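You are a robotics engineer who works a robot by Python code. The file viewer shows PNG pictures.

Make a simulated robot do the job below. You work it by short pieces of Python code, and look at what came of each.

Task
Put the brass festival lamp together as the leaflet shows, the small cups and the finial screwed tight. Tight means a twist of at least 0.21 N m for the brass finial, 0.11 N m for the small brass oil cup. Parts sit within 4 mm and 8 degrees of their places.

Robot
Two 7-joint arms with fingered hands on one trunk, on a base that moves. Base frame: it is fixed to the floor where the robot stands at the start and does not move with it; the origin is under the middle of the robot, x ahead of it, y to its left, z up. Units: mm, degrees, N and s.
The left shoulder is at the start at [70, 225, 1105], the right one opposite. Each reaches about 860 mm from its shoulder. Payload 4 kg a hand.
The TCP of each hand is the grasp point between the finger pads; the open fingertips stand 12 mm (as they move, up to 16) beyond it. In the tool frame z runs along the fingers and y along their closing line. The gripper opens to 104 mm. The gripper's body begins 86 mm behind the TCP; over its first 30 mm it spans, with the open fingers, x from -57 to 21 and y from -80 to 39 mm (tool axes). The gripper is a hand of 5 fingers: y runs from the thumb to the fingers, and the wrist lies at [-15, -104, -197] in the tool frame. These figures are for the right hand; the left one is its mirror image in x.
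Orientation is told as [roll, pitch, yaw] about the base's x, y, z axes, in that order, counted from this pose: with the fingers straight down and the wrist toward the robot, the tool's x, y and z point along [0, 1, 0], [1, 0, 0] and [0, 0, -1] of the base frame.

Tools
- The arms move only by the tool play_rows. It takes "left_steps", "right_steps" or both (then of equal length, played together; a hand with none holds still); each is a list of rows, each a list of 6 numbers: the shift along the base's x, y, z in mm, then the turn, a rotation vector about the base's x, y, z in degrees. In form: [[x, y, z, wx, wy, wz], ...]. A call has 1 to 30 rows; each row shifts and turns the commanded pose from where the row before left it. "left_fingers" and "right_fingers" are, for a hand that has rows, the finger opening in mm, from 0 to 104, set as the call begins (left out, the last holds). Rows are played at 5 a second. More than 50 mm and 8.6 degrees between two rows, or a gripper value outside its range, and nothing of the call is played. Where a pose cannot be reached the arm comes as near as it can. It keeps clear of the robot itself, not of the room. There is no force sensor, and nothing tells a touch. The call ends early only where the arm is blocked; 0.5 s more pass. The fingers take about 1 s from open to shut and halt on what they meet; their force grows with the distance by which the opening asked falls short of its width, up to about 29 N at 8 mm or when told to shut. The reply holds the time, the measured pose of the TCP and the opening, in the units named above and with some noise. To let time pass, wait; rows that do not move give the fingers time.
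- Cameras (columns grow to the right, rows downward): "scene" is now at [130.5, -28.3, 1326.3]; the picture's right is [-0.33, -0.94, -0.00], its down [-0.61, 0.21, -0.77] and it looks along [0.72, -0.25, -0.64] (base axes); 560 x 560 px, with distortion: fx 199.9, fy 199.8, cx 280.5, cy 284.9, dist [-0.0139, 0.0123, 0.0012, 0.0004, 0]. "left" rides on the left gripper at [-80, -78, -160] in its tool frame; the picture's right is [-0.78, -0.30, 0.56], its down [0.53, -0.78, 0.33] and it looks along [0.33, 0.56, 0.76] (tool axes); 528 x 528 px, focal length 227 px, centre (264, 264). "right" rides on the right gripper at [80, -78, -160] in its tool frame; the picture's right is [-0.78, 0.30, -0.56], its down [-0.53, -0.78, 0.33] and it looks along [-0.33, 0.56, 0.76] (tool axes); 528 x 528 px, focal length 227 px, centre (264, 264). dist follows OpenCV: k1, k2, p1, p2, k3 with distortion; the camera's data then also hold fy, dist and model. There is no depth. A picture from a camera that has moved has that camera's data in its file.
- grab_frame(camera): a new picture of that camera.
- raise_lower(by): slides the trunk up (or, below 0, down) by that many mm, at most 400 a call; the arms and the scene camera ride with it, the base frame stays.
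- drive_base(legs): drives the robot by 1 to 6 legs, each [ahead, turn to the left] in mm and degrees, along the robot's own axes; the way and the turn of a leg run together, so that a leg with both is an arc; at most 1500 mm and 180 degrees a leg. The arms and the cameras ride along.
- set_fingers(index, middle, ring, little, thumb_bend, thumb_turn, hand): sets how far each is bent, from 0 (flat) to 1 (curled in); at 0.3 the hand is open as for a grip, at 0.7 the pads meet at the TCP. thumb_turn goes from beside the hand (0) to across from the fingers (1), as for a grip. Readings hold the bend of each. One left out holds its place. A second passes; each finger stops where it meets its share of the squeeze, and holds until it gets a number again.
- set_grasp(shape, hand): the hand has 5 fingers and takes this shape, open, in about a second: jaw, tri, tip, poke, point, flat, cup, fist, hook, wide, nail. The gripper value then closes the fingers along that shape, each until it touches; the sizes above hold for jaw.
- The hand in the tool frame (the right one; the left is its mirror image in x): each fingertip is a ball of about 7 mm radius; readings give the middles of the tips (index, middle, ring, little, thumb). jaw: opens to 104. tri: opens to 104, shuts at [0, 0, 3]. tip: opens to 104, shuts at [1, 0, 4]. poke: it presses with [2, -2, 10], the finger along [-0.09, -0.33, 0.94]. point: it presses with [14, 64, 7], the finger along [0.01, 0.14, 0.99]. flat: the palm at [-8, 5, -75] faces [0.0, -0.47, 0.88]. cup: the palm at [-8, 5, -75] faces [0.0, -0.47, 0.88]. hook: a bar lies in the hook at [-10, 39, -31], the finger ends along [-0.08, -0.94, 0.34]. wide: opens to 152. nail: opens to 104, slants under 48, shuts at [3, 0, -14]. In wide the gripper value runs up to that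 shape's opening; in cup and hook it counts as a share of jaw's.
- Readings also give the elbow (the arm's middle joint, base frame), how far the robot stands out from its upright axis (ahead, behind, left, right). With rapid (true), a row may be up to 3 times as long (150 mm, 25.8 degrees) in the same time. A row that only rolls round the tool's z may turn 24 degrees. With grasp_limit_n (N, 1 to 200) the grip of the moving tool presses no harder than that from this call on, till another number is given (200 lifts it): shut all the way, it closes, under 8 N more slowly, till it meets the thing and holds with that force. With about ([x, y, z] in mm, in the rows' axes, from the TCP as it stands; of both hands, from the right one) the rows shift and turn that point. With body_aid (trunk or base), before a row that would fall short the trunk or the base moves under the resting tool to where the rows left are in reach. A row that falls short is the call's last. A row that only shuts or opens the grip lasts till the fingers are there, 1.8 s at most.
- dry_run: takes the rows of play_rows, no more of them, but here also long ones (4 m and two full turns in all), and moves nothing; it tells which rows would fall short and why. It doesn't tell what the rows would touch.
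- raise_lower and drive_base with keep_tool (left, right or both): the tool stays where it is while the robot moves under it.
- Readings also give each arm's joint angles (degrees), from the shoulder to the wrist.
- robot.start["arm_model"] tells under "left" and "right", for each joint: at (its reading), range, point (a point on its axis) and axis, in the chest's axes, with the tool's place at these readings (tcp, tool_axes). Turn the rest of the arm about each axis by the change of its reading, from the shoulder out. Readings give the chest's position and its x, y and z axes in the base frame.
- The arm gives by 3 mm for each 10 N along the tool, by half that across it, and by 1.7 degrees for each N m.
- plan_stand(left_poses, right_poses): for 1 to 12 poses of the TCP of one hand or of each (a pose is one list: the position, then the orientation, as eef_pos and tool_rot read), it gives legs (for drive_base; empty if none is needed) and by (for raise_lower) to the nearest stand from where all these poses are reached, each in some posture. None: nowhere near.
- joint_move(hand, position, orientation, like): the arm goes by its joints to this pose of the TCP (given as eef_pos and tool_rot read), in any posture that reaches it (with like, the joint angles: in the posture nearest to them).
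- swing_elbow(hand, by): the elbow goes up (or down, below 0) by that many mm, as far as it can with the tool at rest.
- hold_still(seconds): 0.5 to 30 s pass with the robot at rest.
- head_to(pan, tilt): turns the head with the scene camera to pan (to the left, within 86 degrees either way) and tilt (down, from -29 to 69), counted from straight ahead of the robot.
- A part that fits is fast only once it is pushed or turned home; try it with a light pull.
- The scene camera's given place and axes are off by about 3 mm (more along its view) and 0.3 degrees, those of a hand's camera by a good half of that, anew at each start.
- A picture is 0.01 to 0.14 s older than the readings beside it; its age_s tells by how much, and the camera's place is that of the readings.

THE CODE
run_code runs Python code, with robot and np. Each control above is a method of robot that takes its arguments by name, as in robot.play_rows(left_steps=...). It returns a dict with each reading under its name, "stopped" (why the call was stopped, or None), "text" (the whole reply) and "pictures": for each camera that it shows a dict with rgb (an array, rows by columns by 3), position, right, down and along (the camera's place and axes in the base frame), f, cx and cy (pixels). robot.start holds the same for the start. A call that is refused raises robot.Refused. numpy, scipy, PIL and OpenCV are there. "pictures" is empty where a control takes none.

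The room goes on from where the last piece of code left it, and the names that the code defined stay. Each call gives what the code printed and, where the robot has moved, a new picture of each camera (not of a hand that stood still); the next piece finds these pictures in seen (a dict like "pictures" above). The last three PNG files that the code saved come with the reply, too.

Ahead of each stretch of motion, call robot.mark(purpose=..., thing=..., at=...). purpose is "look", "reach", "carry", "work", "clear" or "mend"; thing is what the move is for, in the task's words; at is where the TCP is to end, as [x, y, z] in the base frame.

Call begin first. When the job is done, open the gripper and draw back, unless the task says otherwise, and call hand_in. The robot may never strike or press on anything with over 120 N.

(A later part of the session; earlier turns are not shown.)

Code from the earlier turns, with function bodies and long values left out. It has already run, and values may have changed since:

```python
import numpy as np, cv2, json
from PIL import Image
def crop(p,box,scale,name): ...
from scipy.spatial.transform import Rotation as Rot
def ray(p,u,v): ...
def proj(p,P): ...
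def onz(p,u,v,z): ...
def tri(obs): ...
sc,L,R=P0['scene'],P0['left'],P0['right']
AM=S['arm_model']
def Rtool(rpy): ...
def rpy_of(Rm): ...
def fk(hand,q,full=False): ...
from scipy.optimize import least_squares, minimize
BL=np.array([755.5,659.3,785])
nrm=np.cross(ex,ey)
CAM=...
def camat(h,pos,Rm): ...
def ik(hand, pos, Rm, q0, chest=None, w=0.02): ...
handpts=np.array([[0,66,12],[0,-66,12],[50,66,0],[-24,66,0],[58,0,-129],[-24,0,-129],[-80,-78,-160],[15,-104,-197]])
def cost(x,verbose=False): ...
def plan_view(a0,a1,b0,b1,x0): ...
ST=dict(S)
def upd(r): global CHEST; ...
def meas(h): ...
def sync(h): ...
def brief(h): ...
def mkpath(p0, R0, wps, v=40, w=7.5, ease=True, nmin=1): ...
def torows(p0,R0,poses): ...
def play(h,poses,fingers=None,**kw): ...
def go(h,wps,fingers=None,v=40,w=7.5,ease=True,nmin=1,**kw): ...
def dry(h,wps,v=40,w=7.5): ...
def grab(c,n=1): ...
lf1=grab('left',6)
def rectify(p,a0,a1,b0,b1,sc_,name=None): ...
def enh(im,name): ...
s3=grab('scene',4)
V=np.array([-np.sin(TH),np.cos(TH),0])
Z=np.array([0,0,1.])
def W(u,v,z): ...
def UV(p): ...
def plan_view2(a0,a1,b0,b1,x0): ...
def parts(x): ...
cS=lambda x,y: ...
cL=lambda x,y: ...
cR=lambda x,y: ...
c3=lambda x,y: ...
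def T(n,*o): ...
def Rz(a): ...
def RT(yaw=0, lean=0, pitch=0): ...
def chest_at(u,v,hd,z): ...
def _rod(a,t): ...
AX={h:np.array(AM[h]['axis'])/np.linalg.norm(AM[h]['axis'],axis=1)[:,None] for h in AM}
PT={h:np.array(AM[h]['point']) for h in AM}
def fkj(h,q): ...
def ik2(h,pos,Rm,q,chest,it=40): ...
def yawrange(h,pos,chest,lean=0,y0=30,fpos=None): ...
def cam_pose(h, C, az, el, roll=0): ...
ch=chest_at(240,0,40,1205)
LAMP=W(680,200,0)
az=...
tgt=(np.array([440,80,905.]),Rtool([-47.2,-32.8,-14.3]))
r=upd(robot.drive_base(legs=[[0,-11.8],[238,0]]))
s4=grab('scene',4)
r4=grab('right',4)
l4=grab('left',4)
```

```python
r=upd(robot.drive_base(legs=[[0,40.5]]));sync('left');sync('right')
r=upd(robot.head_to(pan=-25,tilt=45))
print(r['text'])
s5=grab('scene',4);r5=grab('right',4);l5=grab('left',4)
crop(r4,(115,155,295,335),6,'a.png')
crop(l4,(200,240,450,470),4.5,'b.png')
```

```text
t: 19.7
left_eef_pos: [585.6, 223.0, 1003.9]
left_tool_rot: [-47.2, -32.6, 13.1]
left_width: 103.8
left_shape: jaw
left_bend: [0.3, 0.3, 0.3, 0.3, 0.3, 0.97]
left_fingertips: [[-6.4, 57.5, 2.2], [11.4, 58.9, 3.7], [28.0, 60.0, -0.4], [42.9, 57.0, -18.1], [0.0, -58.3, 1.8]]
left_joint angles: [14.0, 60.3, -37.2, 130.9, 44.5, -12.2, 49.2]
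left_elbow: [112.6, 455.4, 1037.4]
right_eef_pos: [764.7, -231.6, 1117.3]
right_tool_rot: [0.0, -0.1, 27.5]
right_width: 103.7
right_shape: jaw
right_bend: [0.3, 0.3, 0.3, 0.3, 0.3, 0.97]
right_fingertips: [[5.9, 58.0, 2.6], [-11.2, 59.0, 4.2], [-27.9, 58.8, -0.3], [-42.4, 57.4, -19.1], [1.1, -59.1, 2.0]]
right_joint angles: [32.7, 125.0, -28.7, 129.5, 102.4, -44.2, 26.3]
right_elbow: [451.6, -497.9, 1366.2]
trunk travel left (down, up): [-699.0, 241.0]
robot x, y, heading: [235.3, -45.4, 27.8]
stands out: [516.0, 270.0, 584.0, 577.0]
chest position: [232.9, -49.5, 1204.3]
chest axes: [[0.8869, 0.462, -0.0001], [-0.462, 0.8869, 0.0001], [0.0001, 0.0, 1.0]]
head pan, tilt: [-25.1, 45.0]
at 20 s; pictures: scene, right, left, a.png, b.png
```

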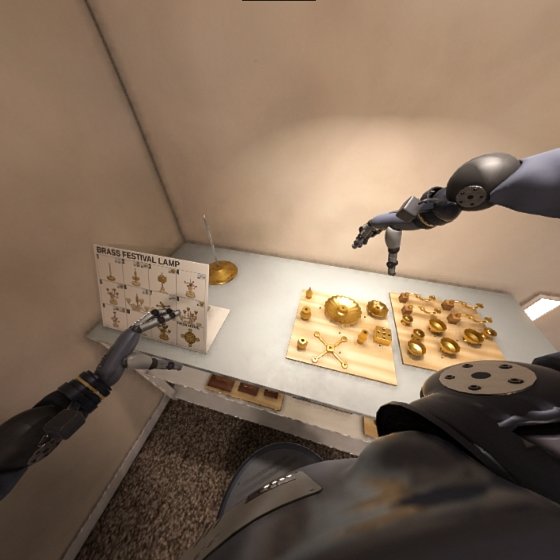

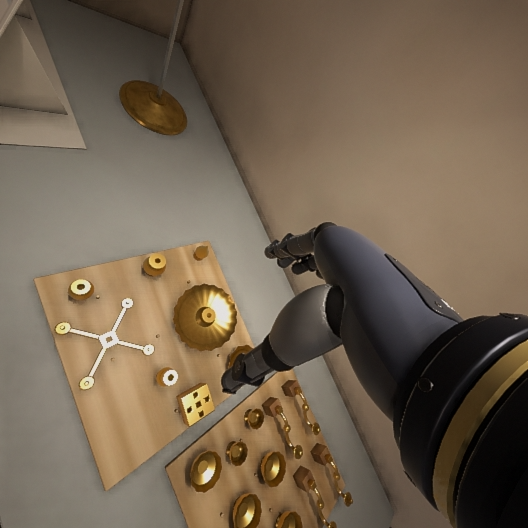

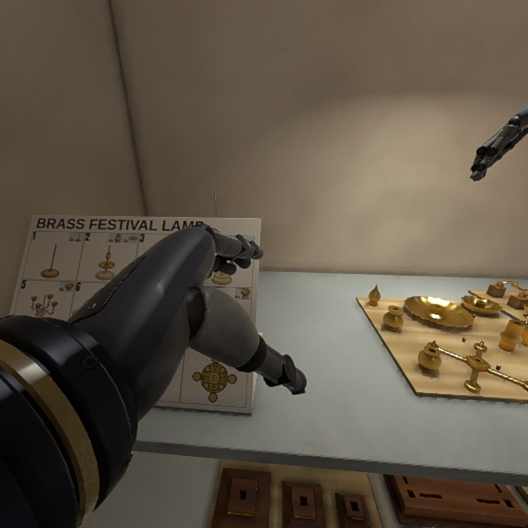

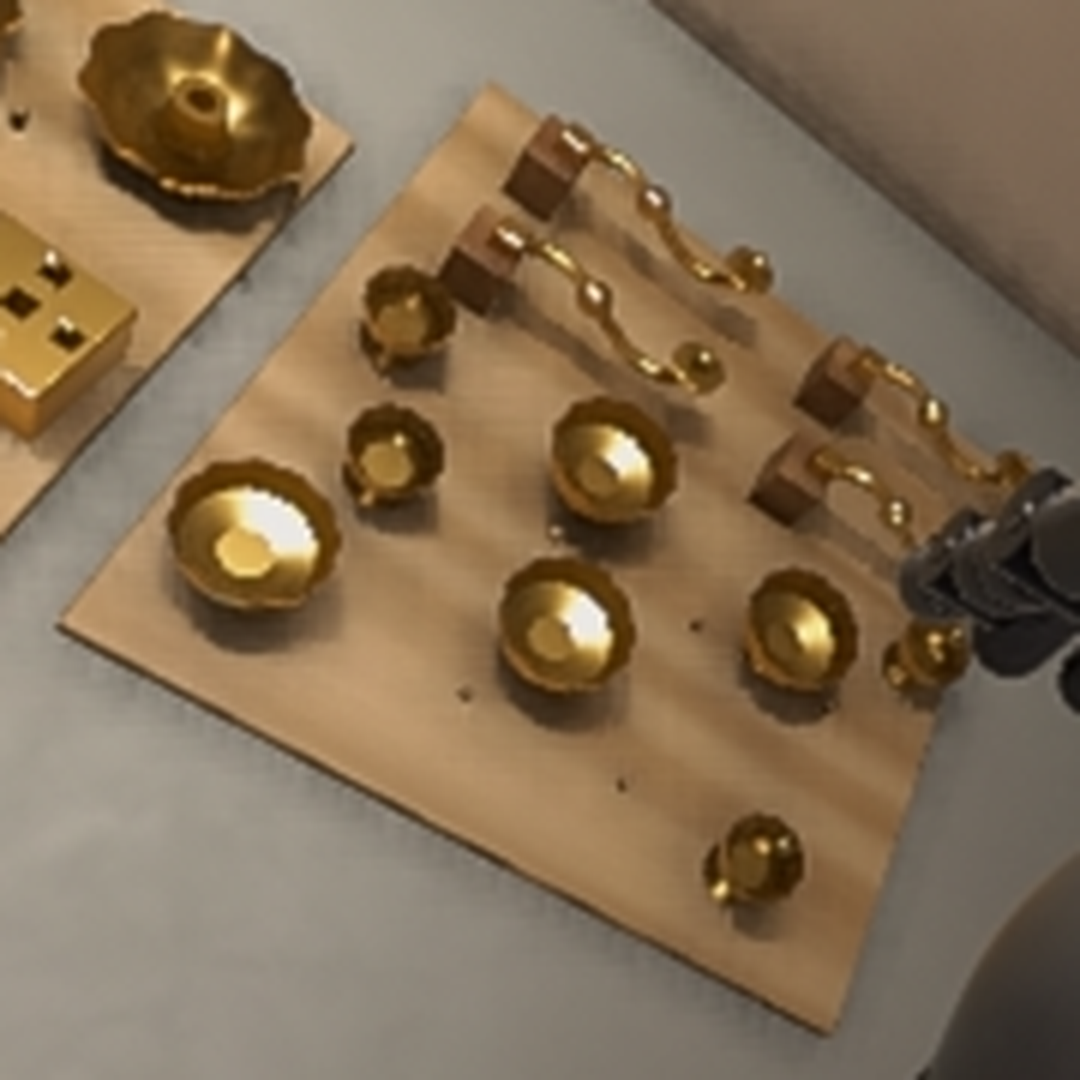

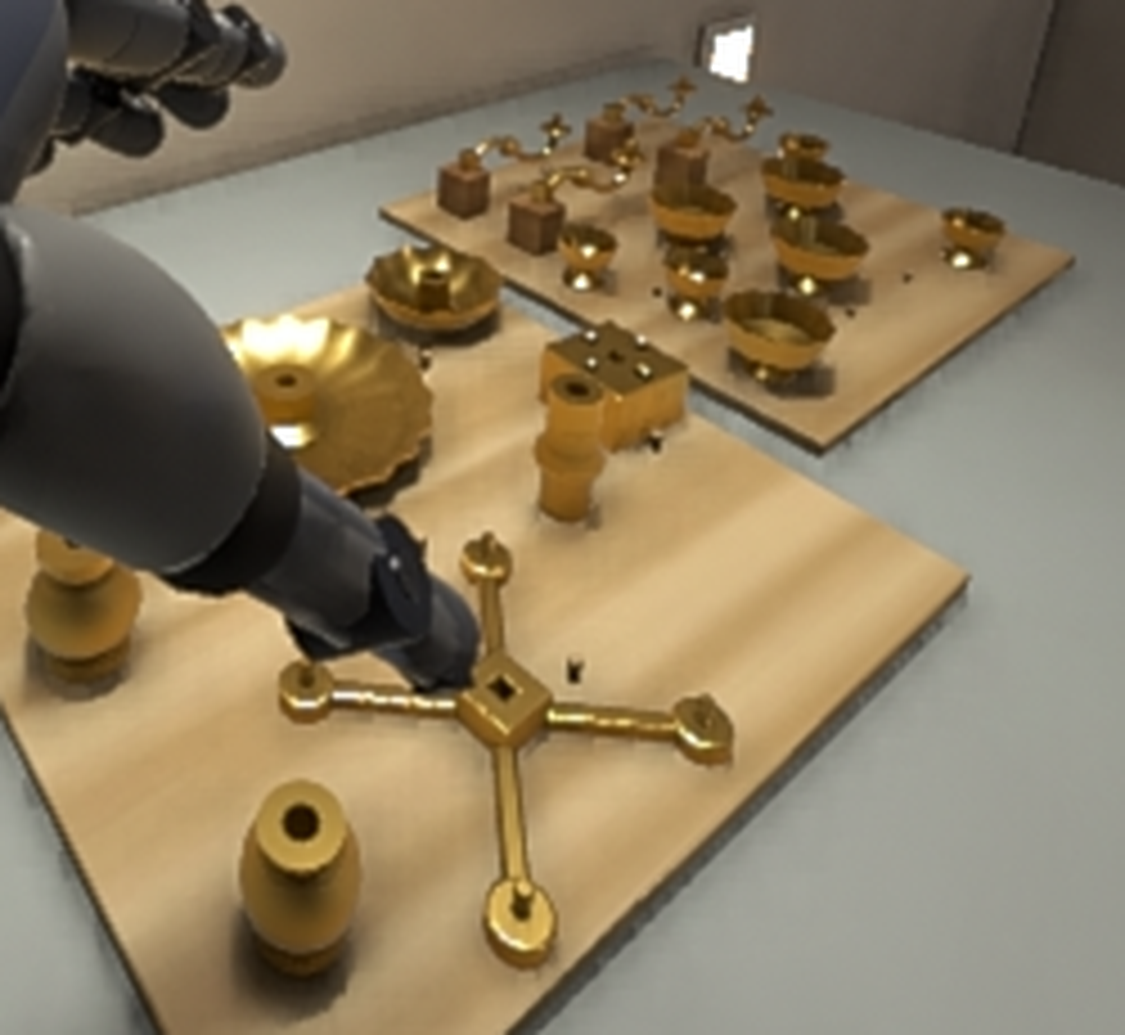

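```python
from PIL import ImageDraw
def tile(items,name,H=None):
    ims=[i if isinstance(i,Image.Image) else Image.fromarray(i) for i in items]
    Wd=sum(i.width for i in ims)+6*(len(ims)-1);H=max(i.height for i in ims)
    out=Image.new('RGB',(Wd,H),(255,255,255));x=0
    for i in ims:out.paste(i,(x,0));x+=i.width+6
    out.save(name)
def zoom(p,c,half,scale,lines=(),gain=1.0,ticks=True,pts=()):
    # crop around pixel c (or a 3D point); draws 3D polylines; tick labels are picture pixels
    c=np.array(c,float)
    if len(c)==3:c=proj(p,c)
    hx,hy=(half,half) if np.isscalar(half) else half
    x0,y0=int(round(c[0]-hx)),int(round(c[1]-hy))
    a=np.clip(p['rgb'].astype(float)*gain,0,255).astype(np.uint8)
    im=Image.fromarray(a).crop((x0,y0,x0+2*hx,y0+2*hy)).resize((int(2*hx*scale),int(2*hy*scale)),Image.BICUBIC)
    d=ImageDraw.Draw(im)
    off=0.5 if 'dist' in p and False else 0
    cols=[(0,255,255),(255,0,255),(0,255,0),(255,0,0),(0,100,255)]
    for k,l in enumerate(lines):
        col=cols[0]
        if isinstance(l,tuple):l,ci=l;col=cols[ci]
        uv=(np.atleast_2d(proj(p,l))-[x0,y0])*scale
        d.line([tuple(q) for q in uv],fill=col,width=1)
    for q in pts:
        u,v=(proj(p,q)-[x0,y0])*scale;d.line([(u-6,v),(u+6,v)],fill=(255,0,0));d.line([(u,v-6),(u,v+6)],fill=(255,0,0))
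    if ticks:
        st=10 if scale>=4 else 20
        for x in range((x0//st+1)*st,x0+2*hx,st):
            d.line([((x-x0)*scale,0),((x-x0)*scale,8)],fill=(255,255,255));d.text(((x-x0)*scale+2,8),str(x),fill=(255,255,255))
        for y in range((y0//st+1)*st,y0+2*hy,st):
            d.line([(0,(y-y0)*scale),(8,(y-y0)*scale)],fill=(255,255,255));d.text((10,(y-y0)*scale-5),str(y),fill=(255,255,255))
    return im
def circ(c,r,n=40,axis=Z):
    a=np.array(axis,float);a/=np.linalg.norm(a);e1=np.cross(a,V);e1/=np.linalg.norm(e1);e2=np.cross(a,e1)
    t=np.linspace(0,2*np.pi,n+1)[:,None];return np.array(c)+r*(np.cos(t)*e1+np.sin(t)*e2)
RT0=np.array([1048.9,289.6,1078.9])
tile([zoom(r5,(160,70),(45,70),6,gain=1.6),zoom(s4,(85,310),(55,50),6)],'a.png')
tile([zoom(s5,(215,250),(30,45),8,pts=[RT0]),zoom(l5,(215,205),(25,25),12,pts=[RT0],gain=1.4)],'b.png')
```

```text
at 20 s; pictures: a.png, b.png
```

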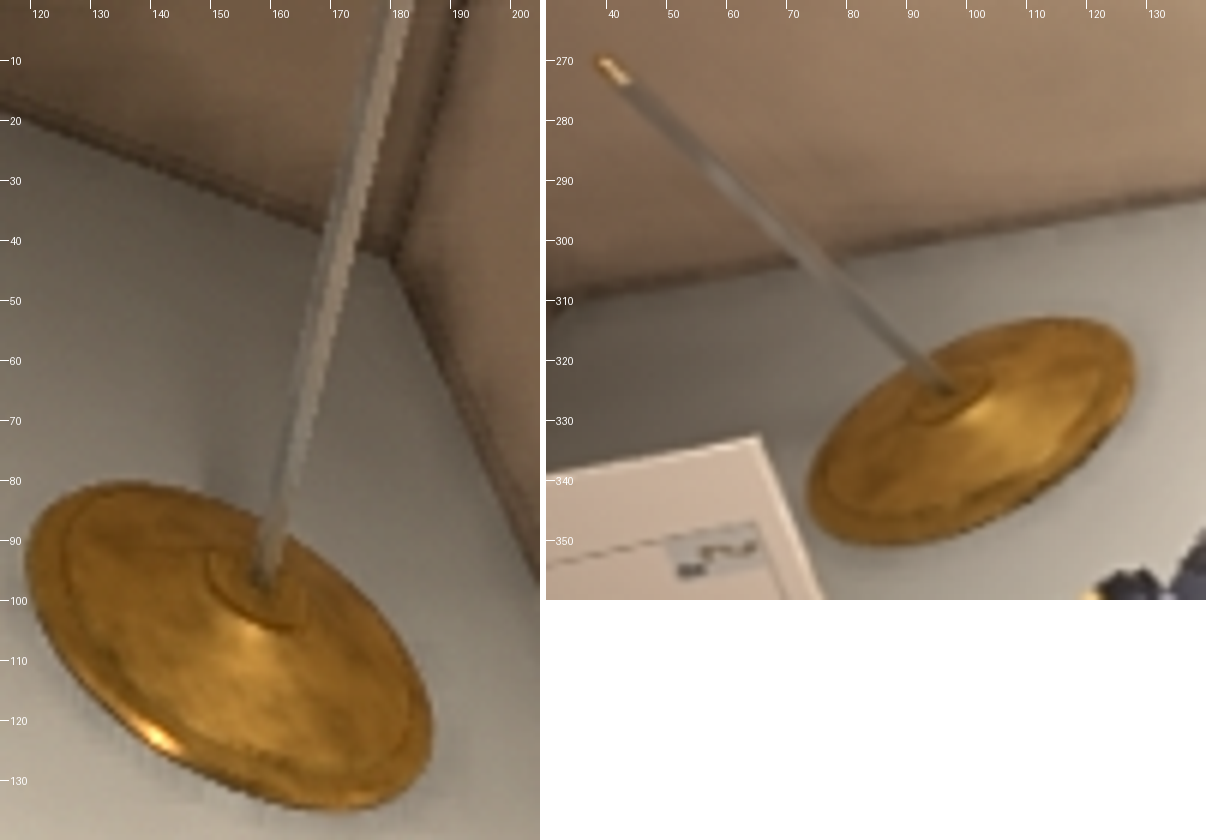

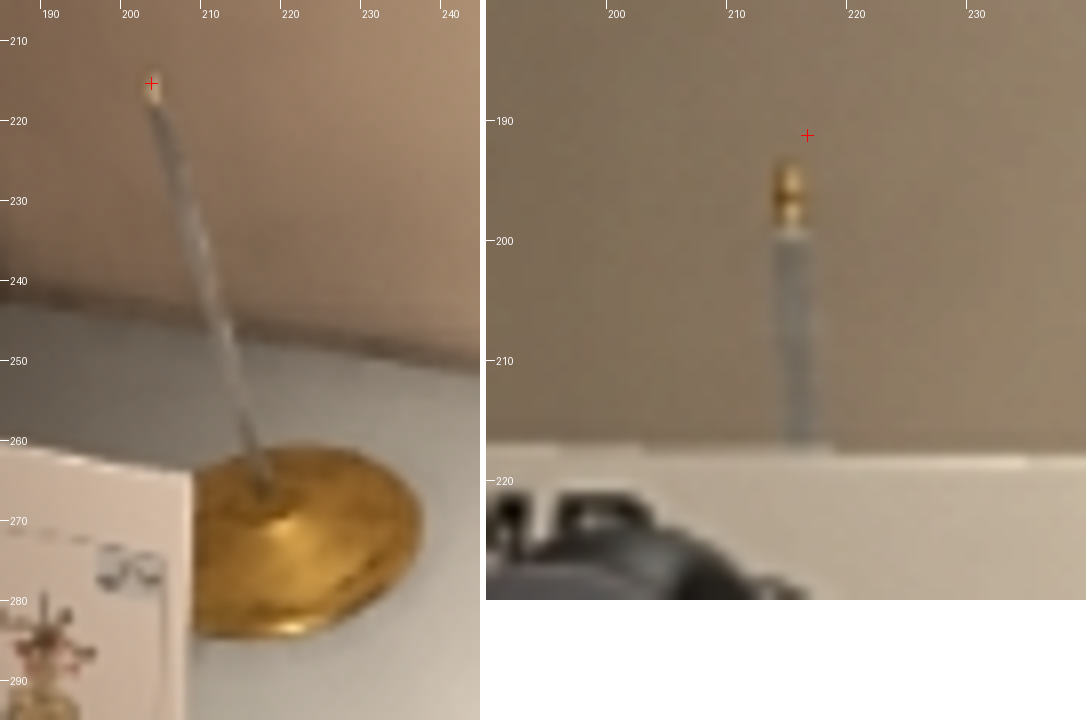

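```python
RTop=T('rod top',(s4,38.8,269.4),(s5,204.0,213.8),(l5,215.2,193.4),(L,90+86/4,180+90/4))
RB=T('rod base',(s4,97.5,324.5),(s5,218.2,266.3),(r5,158.2,97.5))
tile([zoom(r5,(150,335),(105,100),5.5,gain=1.2)],'a.png')
tile([zoom(r5,(275,450),(95,78),6,gain=1.5)],'b.png')
ps=[robot.grab_frame(camera='right')['pictures']['right'] for i in range(3)];print([p['position'] for p in ps],[p['along']*1000 for p in ps])
```

```text
rod top [ 981.2  508.5 1075.2] [[1.6, 0.8], [-0.5, 0.7], [-0.8, -0.9], [-0.5, -1.7]]
rod base [981.2 507.8 819.1] [[0.3, 0.5], [0.3, 0.5], [0.8, -1.7]]
[array([ 657.3, -197.5, 1276.5]), array([ 657.3, -197.5, 1276.5]), array([ 657.3, -197.5, 1276.5])] [array([ 647.5,  -39.1, -761. ]), array([ 647.5,  -39.1, -761. ]), array([ 647.5,  -39.1, -761. ])]
at 20 s; pictures: a.png, b.png
```

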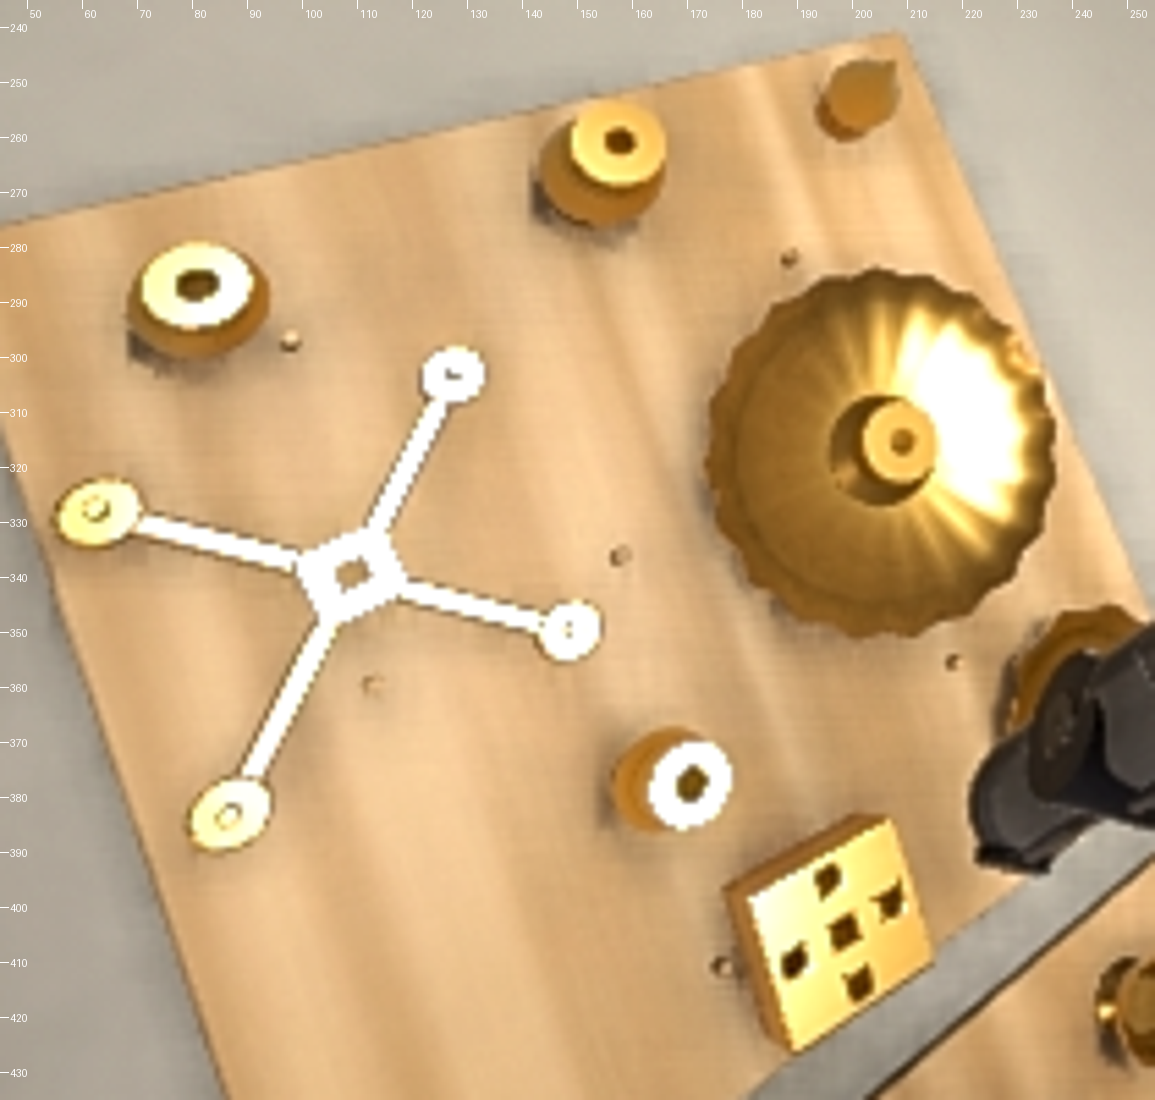

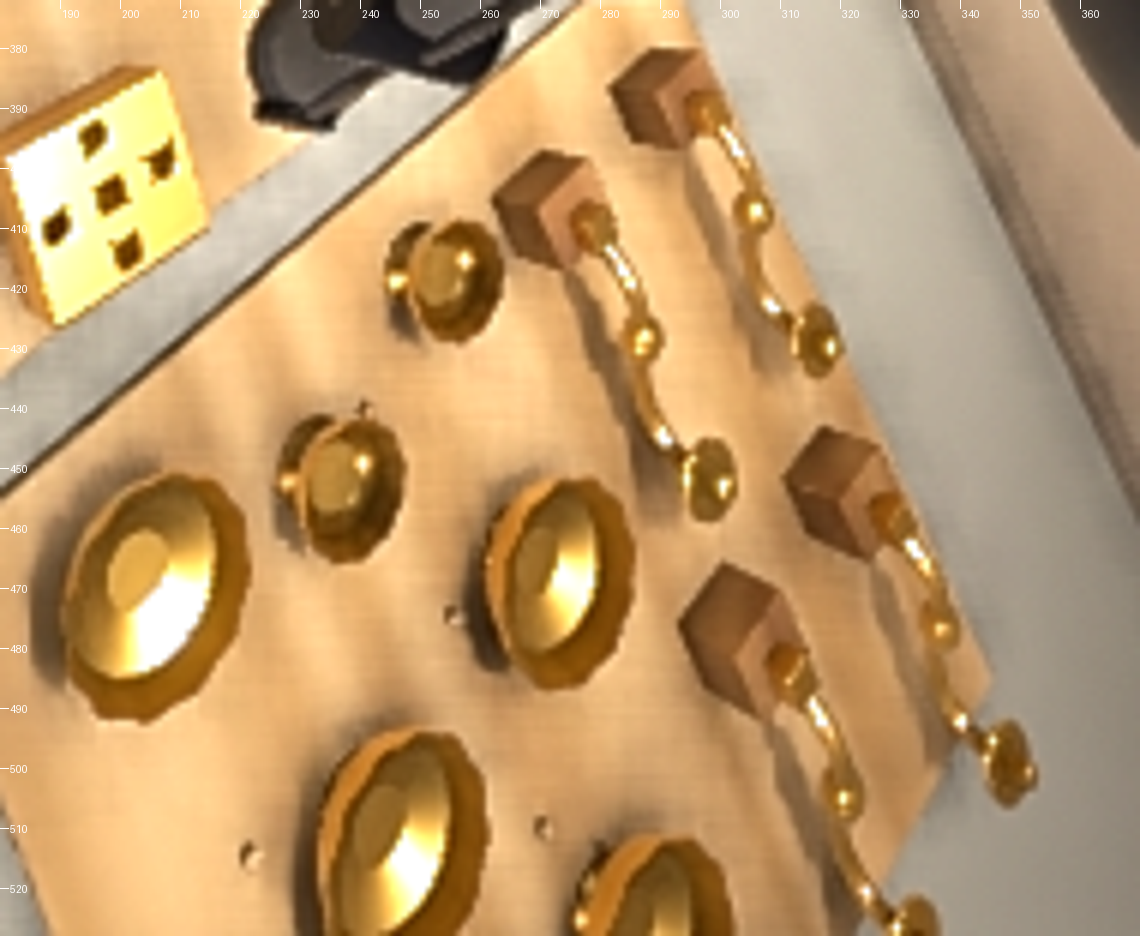

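```python
c5=lambda x,y:(r5,45+x/5.5,235+y/5.5)
c5b=lambda x,y:(r5,180+x/6,372+y/6)
c4=lambda x,y:(r4,115+x/6,155+y/6)
cl4=lambda x,y:(l4,200+x/4.5,240+y/4.5)
VIEWS={'sc':(sc,'scene'),'s3':(s3,'scene'),'s4':(s4,'scene'),'s5':(s5,'scene'),'L':(L,'left'),'l4':(l4,'left'),'l5':(l5,'left'),'R':(R,'right'),'r4':(r4,'right'),'r5':(r5,'right')}
def darkc(p,X,rad=3):
    u,v=proj(p,X);g=p['rgb'].astype(float).sum(2)
    for it in range(3):
        ys,xs=np.mgrid[int(v)-rad-2:int(v)+rad+3,int(u)-rad-2:int(u)+rad+3]
        m=np.hypot(xs+.5-u,ys+.5-v)<=rad+.5;w=g[ys,xs];ref=np.percentile(w[m],70);w=np.clip(ref-w-0.15*(ref-w[m].min()),0,None)*m
        u,v=((xs+.5)*w).sum()/w.sum(),((ys+.5)*w).sum()/w.sum()
    return u,v
OBS={
'sb':[cL(276,1013),cR(246,189),c3(188,326),c5(197,285),cl4(300,821)],
'bb':[cL(177,800),cR(413,130),c3(213,214),c5(619,141)],
'bd':[cL(417,603),cR(629,323),c3(406,256),c5(902,440),cl4(286,381)],
'sd':[cL(693,399),cR(779,449),c4(204,98),cl4(434,274)],
'tube':[cL(723,655),cR(622,415),c3(534,357),c5(691,783),cl4(576,389)],
'hub':[cL(896,548),cR(712,517),c3(647,403),c5(845,932),c4(19,302),cl4(616,356)],
'cross':[cL(499,932),cR(402,371),c3(324,400),c5(352,573),cl4(503,688)],
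'b1NR':[(sc,210+570/5,210+462/5),(R,40+593/3.5,30+702/3.5),cl4(967,577),c3(730,666)],
'b2NL':[c4(60,623),cl4(820,444),cR(698,674),c3(776,579)],
'rodtop':[(s4,38.8,269.4),(s5,204.0,213.8),(l5,215.2,193.4),(L,90+86/4,180+90/4)],
'rodbase':[(s4,97.5,324.5),(s5,218.2,266.3),(r5,158.2,97.5)],
}
camof={id(v[0]):v[1] for v in VIEWS.values()}
def corr(p,x):
    # x: shift (right,down,along) mm and rotation vector (deg) in the camera's axes
    B=np.stack([p['right'],p['down'],p['along']],1);B2=B@Rot.from_rotvec(np.radians(x[3:])).as_matrix()
    q=dict(p);q['position']=p['position']+B@x[:3];q['right'],q['down'],q['along']=B2.T;return q
def bundle(OBS,free=True,verbose=True):
    names=list(OBS);X0=np.concatenate([tri(OBS[n])[0] for n in names]);ci={'scene':0,'left':1,'right':2}
    def f(x):
        res=[]
        for i,n in enumerate(names):
            for p,u,v in OBS[n]:
                c=ci[camof[id(p)]];res+=list((proj(corr(p,x[6*c:6*c+6]),x[18+3*i:21+3*i])-[u,v])/0.4)
        return np.r_[res,x[:18]/np.array([3]*3+[.3]*3+([1.7]*3+[.18]*3)*2)]
    s=least_squares(f,np.r_[np.zeros(18),X0],loss='soft_l1')
    if verbose:
        print(np.round(s.x[:18].reshape(3,6),2).tolist());k=0
        for i,n in enumerate(names):
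            m=2*len(OBS[n]);print(n,UV(s.x[18+3*i:21+3*i]),(s.fun[k:k+m]*0.4).round(1));k+=m
    return {c:s.x[6*i:6*i+6] for c,i in ci.items()},{n:s.x[18+3*i:21+3*i] for i,n in enumerate(names)}
CORR,PTS=bundle(OBS)
```

```text
[[-0.82, 0.38, 3.81, -0.21, 0.06, -0.35], [1.49, -0.72, -2.68, 0.03, 0.09, -0.28], [0.16, 0.12, -1.47, 0.12, 0.02, -0.25]]
sb [695.5  61.4 830.9] [-0.  -0.2 -0.   0.   0.2  0.1  0.1 -0.4  0.2  0.1]
bb [815.9  70.1 839.3] [-0.1  0.2 -0.  -0.1  0.1  0.2  0.2  0.1]
bd [879.3 -64.  814.7] [ 0.3  0.1 -0.4 -0.1 -0.1 -0.1  0.3  0.1 -0.1 -0.1]
sd [ 912.7 -191.4  815.5] [ 0.1 -0.2 -0.  -0.1 -0.1  0.  -0.1  0.2]
tube [ 763.1 -129.3  851.8] [-0.2  0.2  0.1  0.2 -0.1 -0.1  0.   0.1  0.2 -0.2]
hub [ 793.7 -199.7  823.4] [-0.2 -0.2 -0.1 -0.1 -0.1 -0.2 -0.3  0.2  0.2  0.2  0.   0. ]
cross [707.3 -31.3 804.6] [ 0.1 -0.  -0.2 -0.   1.  -0.2 -0.   0.  -0.2  0.1]
b1NR [ 643.7 -232.3  790.1] [-0.2 -0.3 -0.2  0.3 -0.  -0.3 -0.1  0.1]
b2NL [ 720.2 -263.6  789.2] [ 0.1 -0.3  0.2  0.5  0.2 -0.5 -0.   0.3]
rodtop [ 972.4  503.2 1074.9] [ 0.2 -0.  -0.4  0.2 -0.1 -0.2  0.  -0. ]
rodbase [975.8 504.4 817.8] [-0.2 -0.   0.3  0.3  0.  -0. ]
at 20 s; pictures: none, as the robot has not moved
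```

```python
RAW={}
def cal(p,c):
    q=corr(p,CORR[c]);q['raw']=p;q['cam']=c;camof[id(p)]=c;return q
def shot(c,n=4): return cal(grab(c,n),c)
def sample(p,P,ch=None,order=1):
    from scipy.ndimage import map_coordinates
    uv=np.atleast_2d(proj(p,np.reshape(P,(-1,3))));g=p['rgb'].astype(float)
    if ch is None:
        return np.stack([map_coordinates(g[...,k],[uv[:,1]-.5,uv[:,0]-.5],order=order,mode='nearest') for k in range(3)],-1).reshape(np.shape(P)[:-1]+(3,))
def rodprofile(p,c,z0,z1,half=12):
    d=(c-p['position'])*[1,1,0];d/=np.linalg.norm(d);e=np.cross(d,Z)
    s=np.arange(-half,half+.01,0.5);zs=np.linspace(z0,z1,60)
    Pp=np.array([c[0],c[1],0])+s[None,:,None]*e+zs[:,None,None]*Z
    return s,sample(p,Pp).mean(0),np.degrees(np.arctan2(*UV(-d)[1::-1]))
R5=cal(r5,'right');ROD=W(974.5,504,0)
import matplotlib
matplotlib.use('Agg');import matplotlib.pyplot as plt
plt.figure(figsize=(7,4))
for z0,z1 in((870,910),(930,960),(960,1000)):
    s,pr,az=rodprofile(R5,ROD,z0,z1);plt.plot(s,pr.mean(1),label=str(z0))
plt.grid();plt.legend();plt.savefig('a.png');print(az,proj(R5,ROD+1000*Z))
```

```text
Traceback (most recent call last):
  File "code24", line 17, in <module>
    import matplotlib
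ModuleNotFoundError: No module named 'matplotlib'
at 20 s; pictures: none, as the robot has not moved
```

```python
for z0,z1 in((870,910),(930,960),(960,990)):
    s,pr,az=rodprofile(R5,ROD,z0,z1,10);print(pr[:,2].round().astype(int).tolist())
print(s,az,proj(R5,ROD+990*Z))
```

```text
[52, 52, 52, 52, 52, 52, 53, 53, 53, 53, 53, 53, 53, 53, 53, 53, 52, 52, 52, 54, 55, 58, 60, 63, 64, 65, 65, 65, 65, 65, 65, 64, 62, 60, 57, 56, 55, 54, 54, 54, 55]
[37, 38, 38, 38, 38, 38, 38, 38, 38, 39, 40, 42, 45, 48, 50, 51, 51, 50, 51, 51, 53, 56, 59, 62, 63, 64, 64, 64, 64, 65, 64, 61, 57, 52, 47, 43, 42, 41, 41, 42, 42]
[37, 37, 37, 37, 37, 37, 37, 37, 38, 38, 39, 41, 43, 45, 46, 47, 48, 48, 48, 49, 52, 55, 58, 61, 62, 62, 62, 63, 63, 63, 62, 59, 53, 45, 38, 33, 31, 29, 29, 29, 30]
[-10.   -9.5  -9.   -8.5  -8.   -7.5  -7.   -6.5  -6.   -5.5  -5.   -4.5  -4.   -3.5  -3.   -2.5  -2.   -1.5  -1.   -0.5   0.    0.5   1.    1.5   2.    2.5
   3.    3.5   4.    4.5   5.    5.5   6.    6.5   7.    7.5   8.    8.5   9.    9.5  10. ] -117.36883983708402 [175.   21.9]
at 20 s; pictures: none, as the robot has not moved
```

```python
print('foot radius',[np.linalg.norm((onz(R5,u,v,789)-ROD)[:2]).round(1) for u,v in((119,94),(187,122),(170,135),(136,80.2),(135,121.5))])
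robot.mark(purpose="reach",thing="lamp foot with rod",at=W(974.5,504,1030).tolist())
r=upd(robot.drive_base(legs=[[0,16]]));sync('left');sync('right')
r=upd(robot.set_grasp(shape='tri',hand='right'))
print(r['text'])
Rg=RT(12,88);zt_=Rg[:,2]
G0=ROD+1025*Z-3*zt_
pre=G0-75*zt_
dry('right',[(pre,Rg),(G0,Rg),(G0+25*Z,Rg),(W(900,270,1050),RT(35,88)),(W(680,205,1050),RT(70,88)),(W(680,205,1025),RT(70,88))])
```

```text
foot radius [np.float64(83.7), np.float64(83.7), np.float64(88.1), np.float64(83.0), np.float64(91.5)]
t: 22.3
left_eef_pos: [495.4, 309.1, 1002.9]
left_tool_rot: [-47.1, -32.6, 29.1]
left_width: 103.8
left_shape: jaw
left_bend: [0.3, 0.3, 0.3, 0.3, 0.3, 0.97]
left_fingertips: [[-6.4, 57.5, 2.2], [11.4, 58.9, 3.7], [28.0, 60.0, -0.4], [42.9, 57.0, -18.1], [0.0, -58.3, 1.8]]
left_joint angles: [13.9, 60.2, -37.1, 130.9, 44.4, -12.3, 49.2]
left_elbow: [-25.3, 402.8, 1039.4]
right_eef_pos: [793.1, -77.7, 1116.8]
right_tool_rot: [0.0, -0.1, 43.6]
right_width: 101.6
right_shape: tri
right_bend: [0.31, 0.3, 0.92, 0.92, 0.3, 0.97]
right_fingertips: [[9.8, 58.3, 2.6], [-9.6, 59.3, 4.4], [-25.1, -7.7, -49.6], [-37.3, -9.0, -56.4], [1.1, -59.1, 2.0]]
right_joint angles: [32.7, 124.9, -28.6, 129.4, 102.4, -44.2, 26.3]
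right_elbow: [569.1, -422.1, 1364.4]
trunk travel left (down, up): [-699.0, 241.0]
robot x, y, heading: [236.5, -49.5, 43.7]
stands out: [516.0, 270.0, 583.0, 577.0]
chest position: [233.3, -49.6, 1204.9]
chest axes: [[0.7246, 0.6892, 0.0], [-0.6892, 0.7246, 0.0001], [0.0001, 0.0, 1.0]]
head pan, tilt: [-25.1, 45.0]
every row is in reach
right fingertips at the last pose, as now bent (base frame): [[735.0, 114.0, 1034.0], [735.0, 115.0, 1016.0], [746.0, 29.0, 1002.0], [751.0, 25.0, 990.0], [675.0, 14.0, 1025.0]]
at 22 s; pictures: scene, right, left
```

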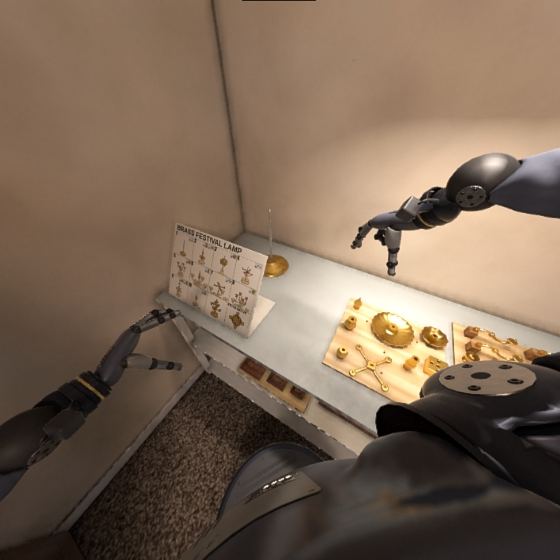

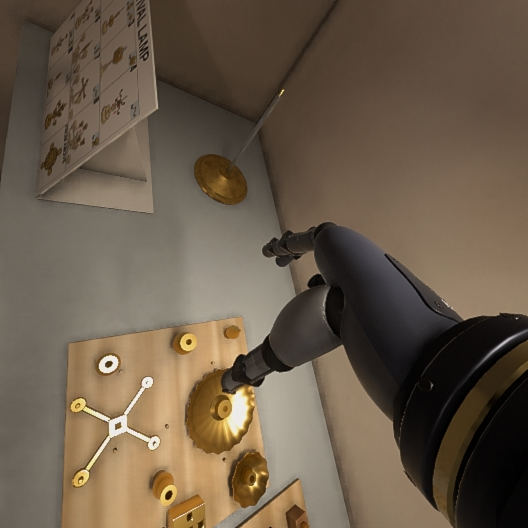

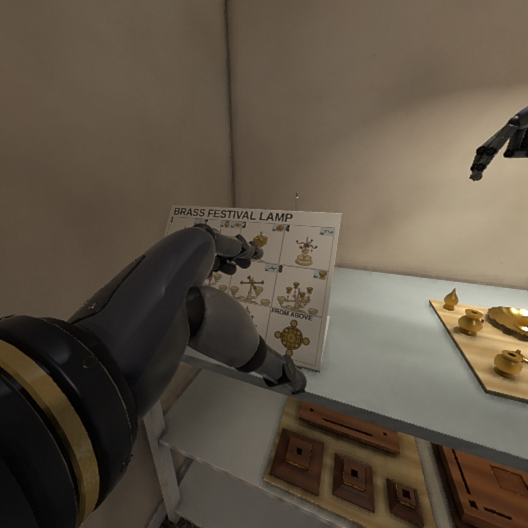

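```python
r6=shot('right');s6=shot('scene');l6=shot('left')
robot.mark(purpose="reach",thing="lamp foot with rod",at=G0.tolist())
r=go('right',[(pre,Rg)],fingers=55,v=45,w=8.3)
r7=shot('right')
def sq(c,side,ang):
    return np.array([c+Rz(ang-11.8)@np.array([a,b,0])*side/2 for a,b in((1,1),(1,-1),(-1,-1),(-1,1),(1,1))])
tile([zoom(r7,ROD+1040*Z,(70,70),6,gain=1.6,lines=[sq(ROD+1060*Z,8,12)]),zoom(r6,ROD+1060*Z,(20,20),12,gain=1.6,pts=[ROD+1075*Z])],'a.png')
print(ST['right_fingertips'],UV(ST['right_elbow']))
```

```text
right t 25.4 pos [1056.6, 219.0, 1027.4] rot [88.0, 0.2, 0.3] w 54.2 q [39.3, 31.7, -11.3, 59.0, 94.9, -19.2, 26.8] err [-0.6  2.9 -0.3] [-0.   0.2  0.1] stopped None
[[9.3, 34.2, 4.4], [-7.8, 33.1, 3.9], [-24.2, -7.0, -55.4], [-36.7, -7.5, -61.4], [0.1, -35.4, 3.1]] [709.5  -8.8 996.5]
at 26 s; pictures: scene, right, a.png
```

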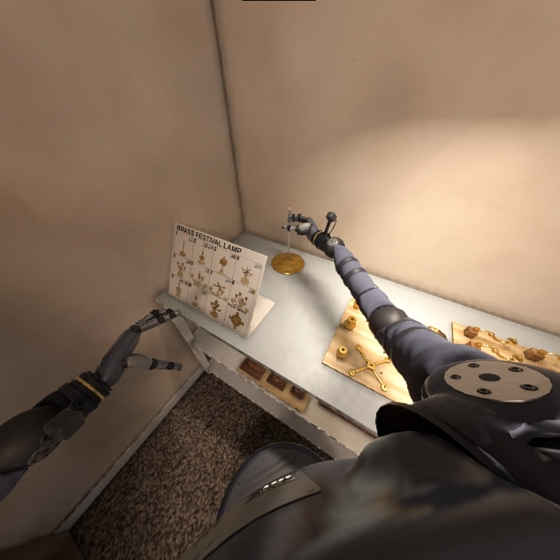

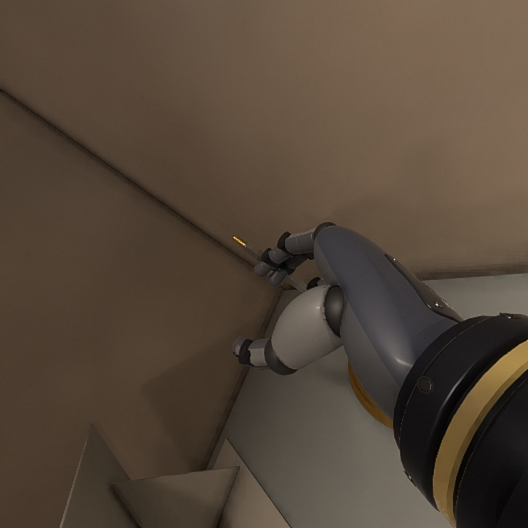

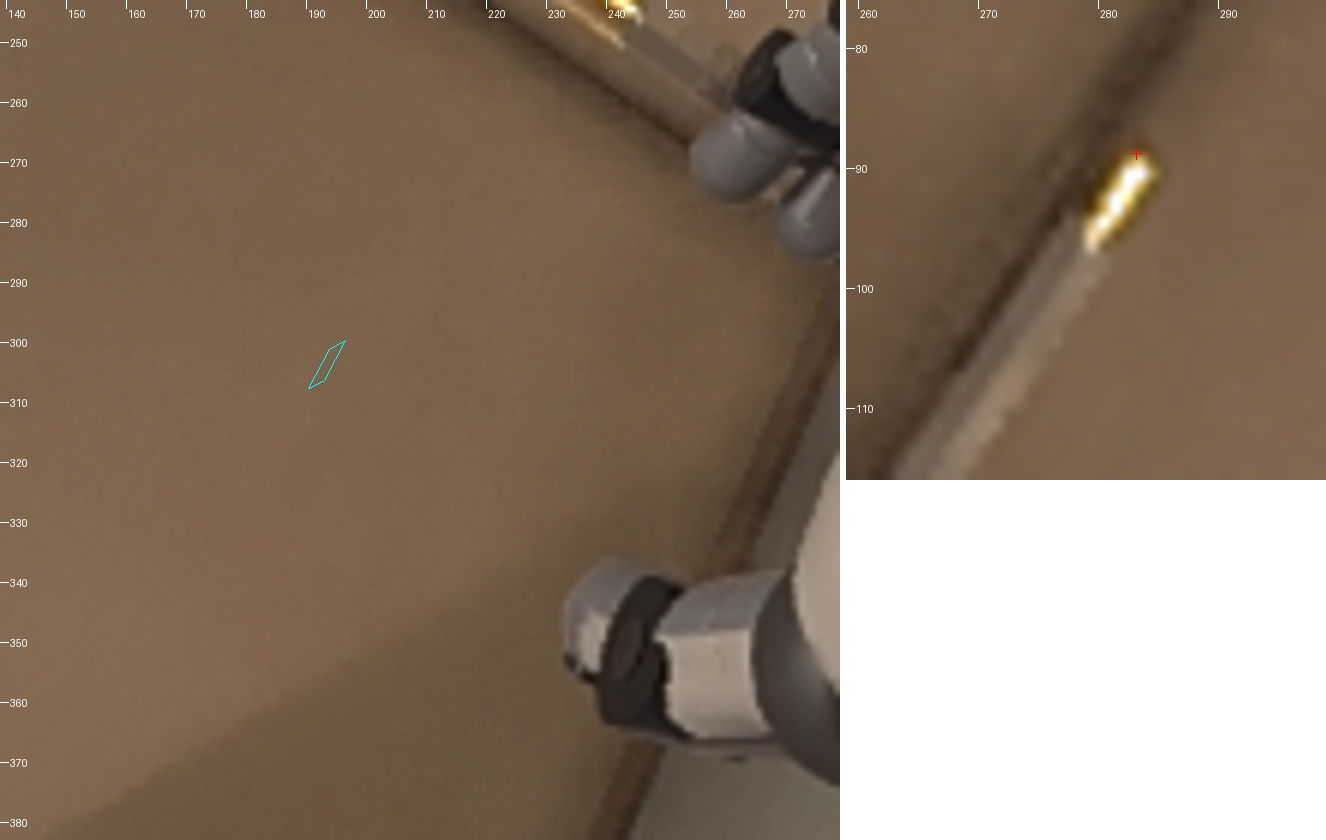

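```python
s7=shot('scene');l7=shot('left');r7b=shot('right')
tile([zoom(s6,(290,240),(50,50),6),zoom(s7,(290,240),(50,50),6)],'a.png')
tile([zoom(l6,(320,220),(60,50),5),zoom(l7,(320,220),(60,50),5)],'b.png')
tile([zoom(r7,(260,262),(45,45),6,gain=1.5),zoom(r7b,(260,262),(45,45),6,gain=1.5)],'c.png')
print(r['text'])
```

```text
t: 25.4
left_eef_pos: [494.7, 310.3, 1003.6]
left_tool_rot: [-47.3, -32.6, 29.1]
left_width: 103.8
left_shape: jaw
left_bend: [0.3, 0.3, 0.3, 0.3, 0.3, 0.97]
left_fingertips: [[-6.4, 57.5, 2.2], [11.4, 58.9, 3.7], [28.0, 60.0, -0.4], [42.9, 57.0, -18.1], [0.0, -58.3, 1.8]]
left_joint angles: [13.9, 60.2, -37.1, 130.9, 44.4, -12.3, 49.2]
left_elbow: [-25.3, 402.8, 1039.4]
right_eef_pos: [1056.6, 219.0, 1027.4]
right_tool_rot: [88.0, 0.2, 0.3]
right_width: 54.2
right_shape: tri
right_bend: [0.49, 0.49, 0.95, 0.96, 0.5, 1.0]
right_fingertips: [[9.3, 34.2, 4.4], [-7.8, 33.1, 3.9], [-24.2, -7.0, -55.4], [-36.7, -7.5, -61.4], [0.1, -35.4, 3.1]]
right_joint angles: [39.3, 31.7, -11.3, 59.0, 94.9, -19.2, 26.8]
right_elbow: [692.7, -153.7, 996.5]
right joints allow a turn about the tool's z of: [0.0, 0.0]
trunk travel left (down, up): [-699.0, 241.0]
robot x, y, heading: [236.5, -49.5, 43.7]
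stands out: [821.0, 270.0, 583.0, 501.0]
chest position: [231.4, -51.3, 1203.8]
chest axes: [[0.7246, 0.6892, 0.0], [-0.6892, 0.7246, 0.0001], [0.0001, -0.0001, 1.0]]
head pan, tilt: [-25.1, 45.0]
at 26 s; pictures: a.png, b.png, c.png
```

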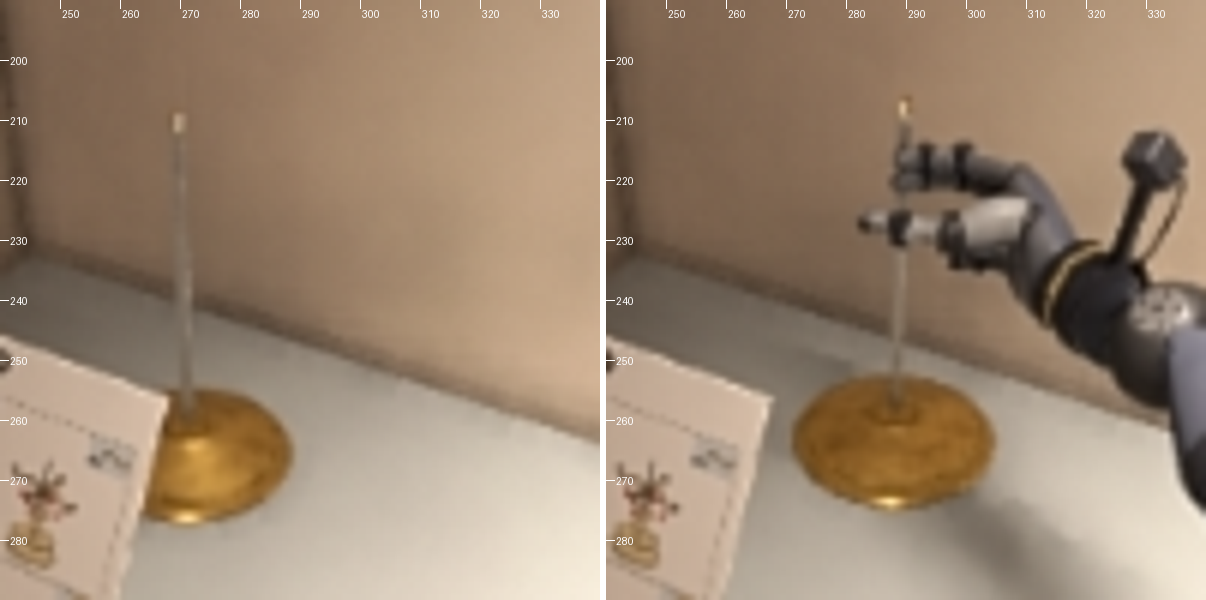

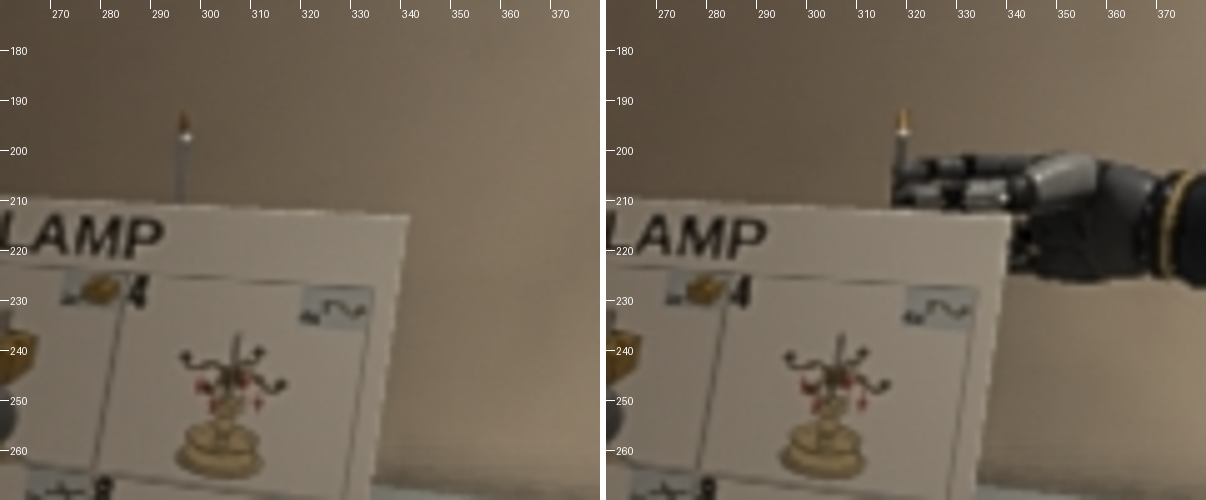

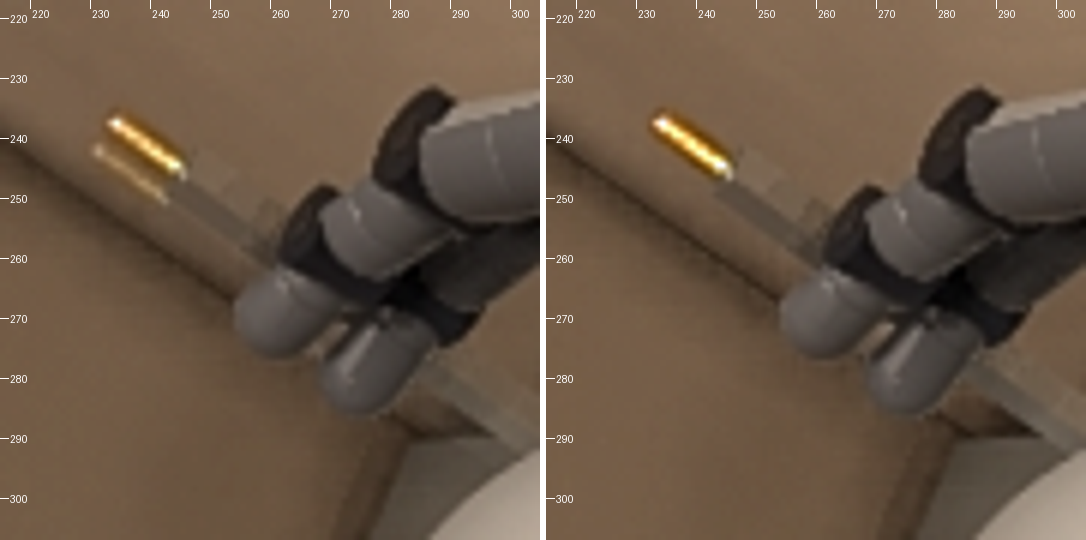

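```python
t1=T('rod top',(s7,289.8,205.8),(l7,319.5,191.5),(r7b,232.8,236.5))
print(t1,UV(onz(s7,288.6,257.8,818)))
p,Rm=meas('right');print('in tool frame',Rm.T@(t1-p))
ROD=t1*[1,1,0]
tile([zoom(r7b,(270,272),(50,45),9,gain=1.8,lines=[sq(ROD+1060*Z,8,12),sq(ROD+985*Z,8,12)],pts=[t1])],'a.png')
for z0,z1 in((1045,1058),(975,992)):
    s,pr,az=rodprofile(r7b,ROD,z0,z1,10);print(pr[:,2].round().astype(int).tolist());print((pr[:,0]-pr[:,2]).round().astype(int).tolist())
print(az)
```

```text
rod top [1036.7  446.1 1073.1] [[0.3, -0.1], [-0.2, 0.1], [-0.3, 0.6]]
[1106.1  224.7 1073.1] [1031.6  440.6  818. ]
in tool frame [46.  49.3  3.8]
[32, 34, 36, 38, 39, 41, 42, 43, 43, 44, 46, 46, 46, 43, 42, 42, 42, 42, 42, 42, 46, 51, 54, 54, 53, 53, 53, 53, 53, 53, 53, 53, 52, 50, 50, 50, 50, 50, 50, 50, 51]
[22, 23, 24, 25, 25, 26, 26, 27, 27, 27, 26, 24, 23, 21, 19, 18, 18, 18, 18, 19, 21, 22, 24, 25, 26, 26, 26, 26, 26, 26, 27, 28, 29, 29, 30, 30, 31, 31, 31, 31, 31]
[51, 49, 48, 46, 44, 43, 41, 40, 38, 35, 34, 37, 45, 51, 55, 55, 54, 53, 52, 51, 52, 54, 55, 55, 53, 52, 51, 50, 51, 51, 50, 48, 45, 42, 41, 40, 40, 40, 41, 40, 40]
[15, 15, 15, 15, 15, 14, 14, 14, 14, 14, 14, 14, 14, 14, 14, 14, 14, 14, 15, 16, 17, 19, 20, 21, 22, 23, 23, 23, 23, 23, 23, 23, 23, 24, 24, 24, 24, 24, 24, 24, 24]
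-115.39858360765133
at 26 s; pictures: a.png
```

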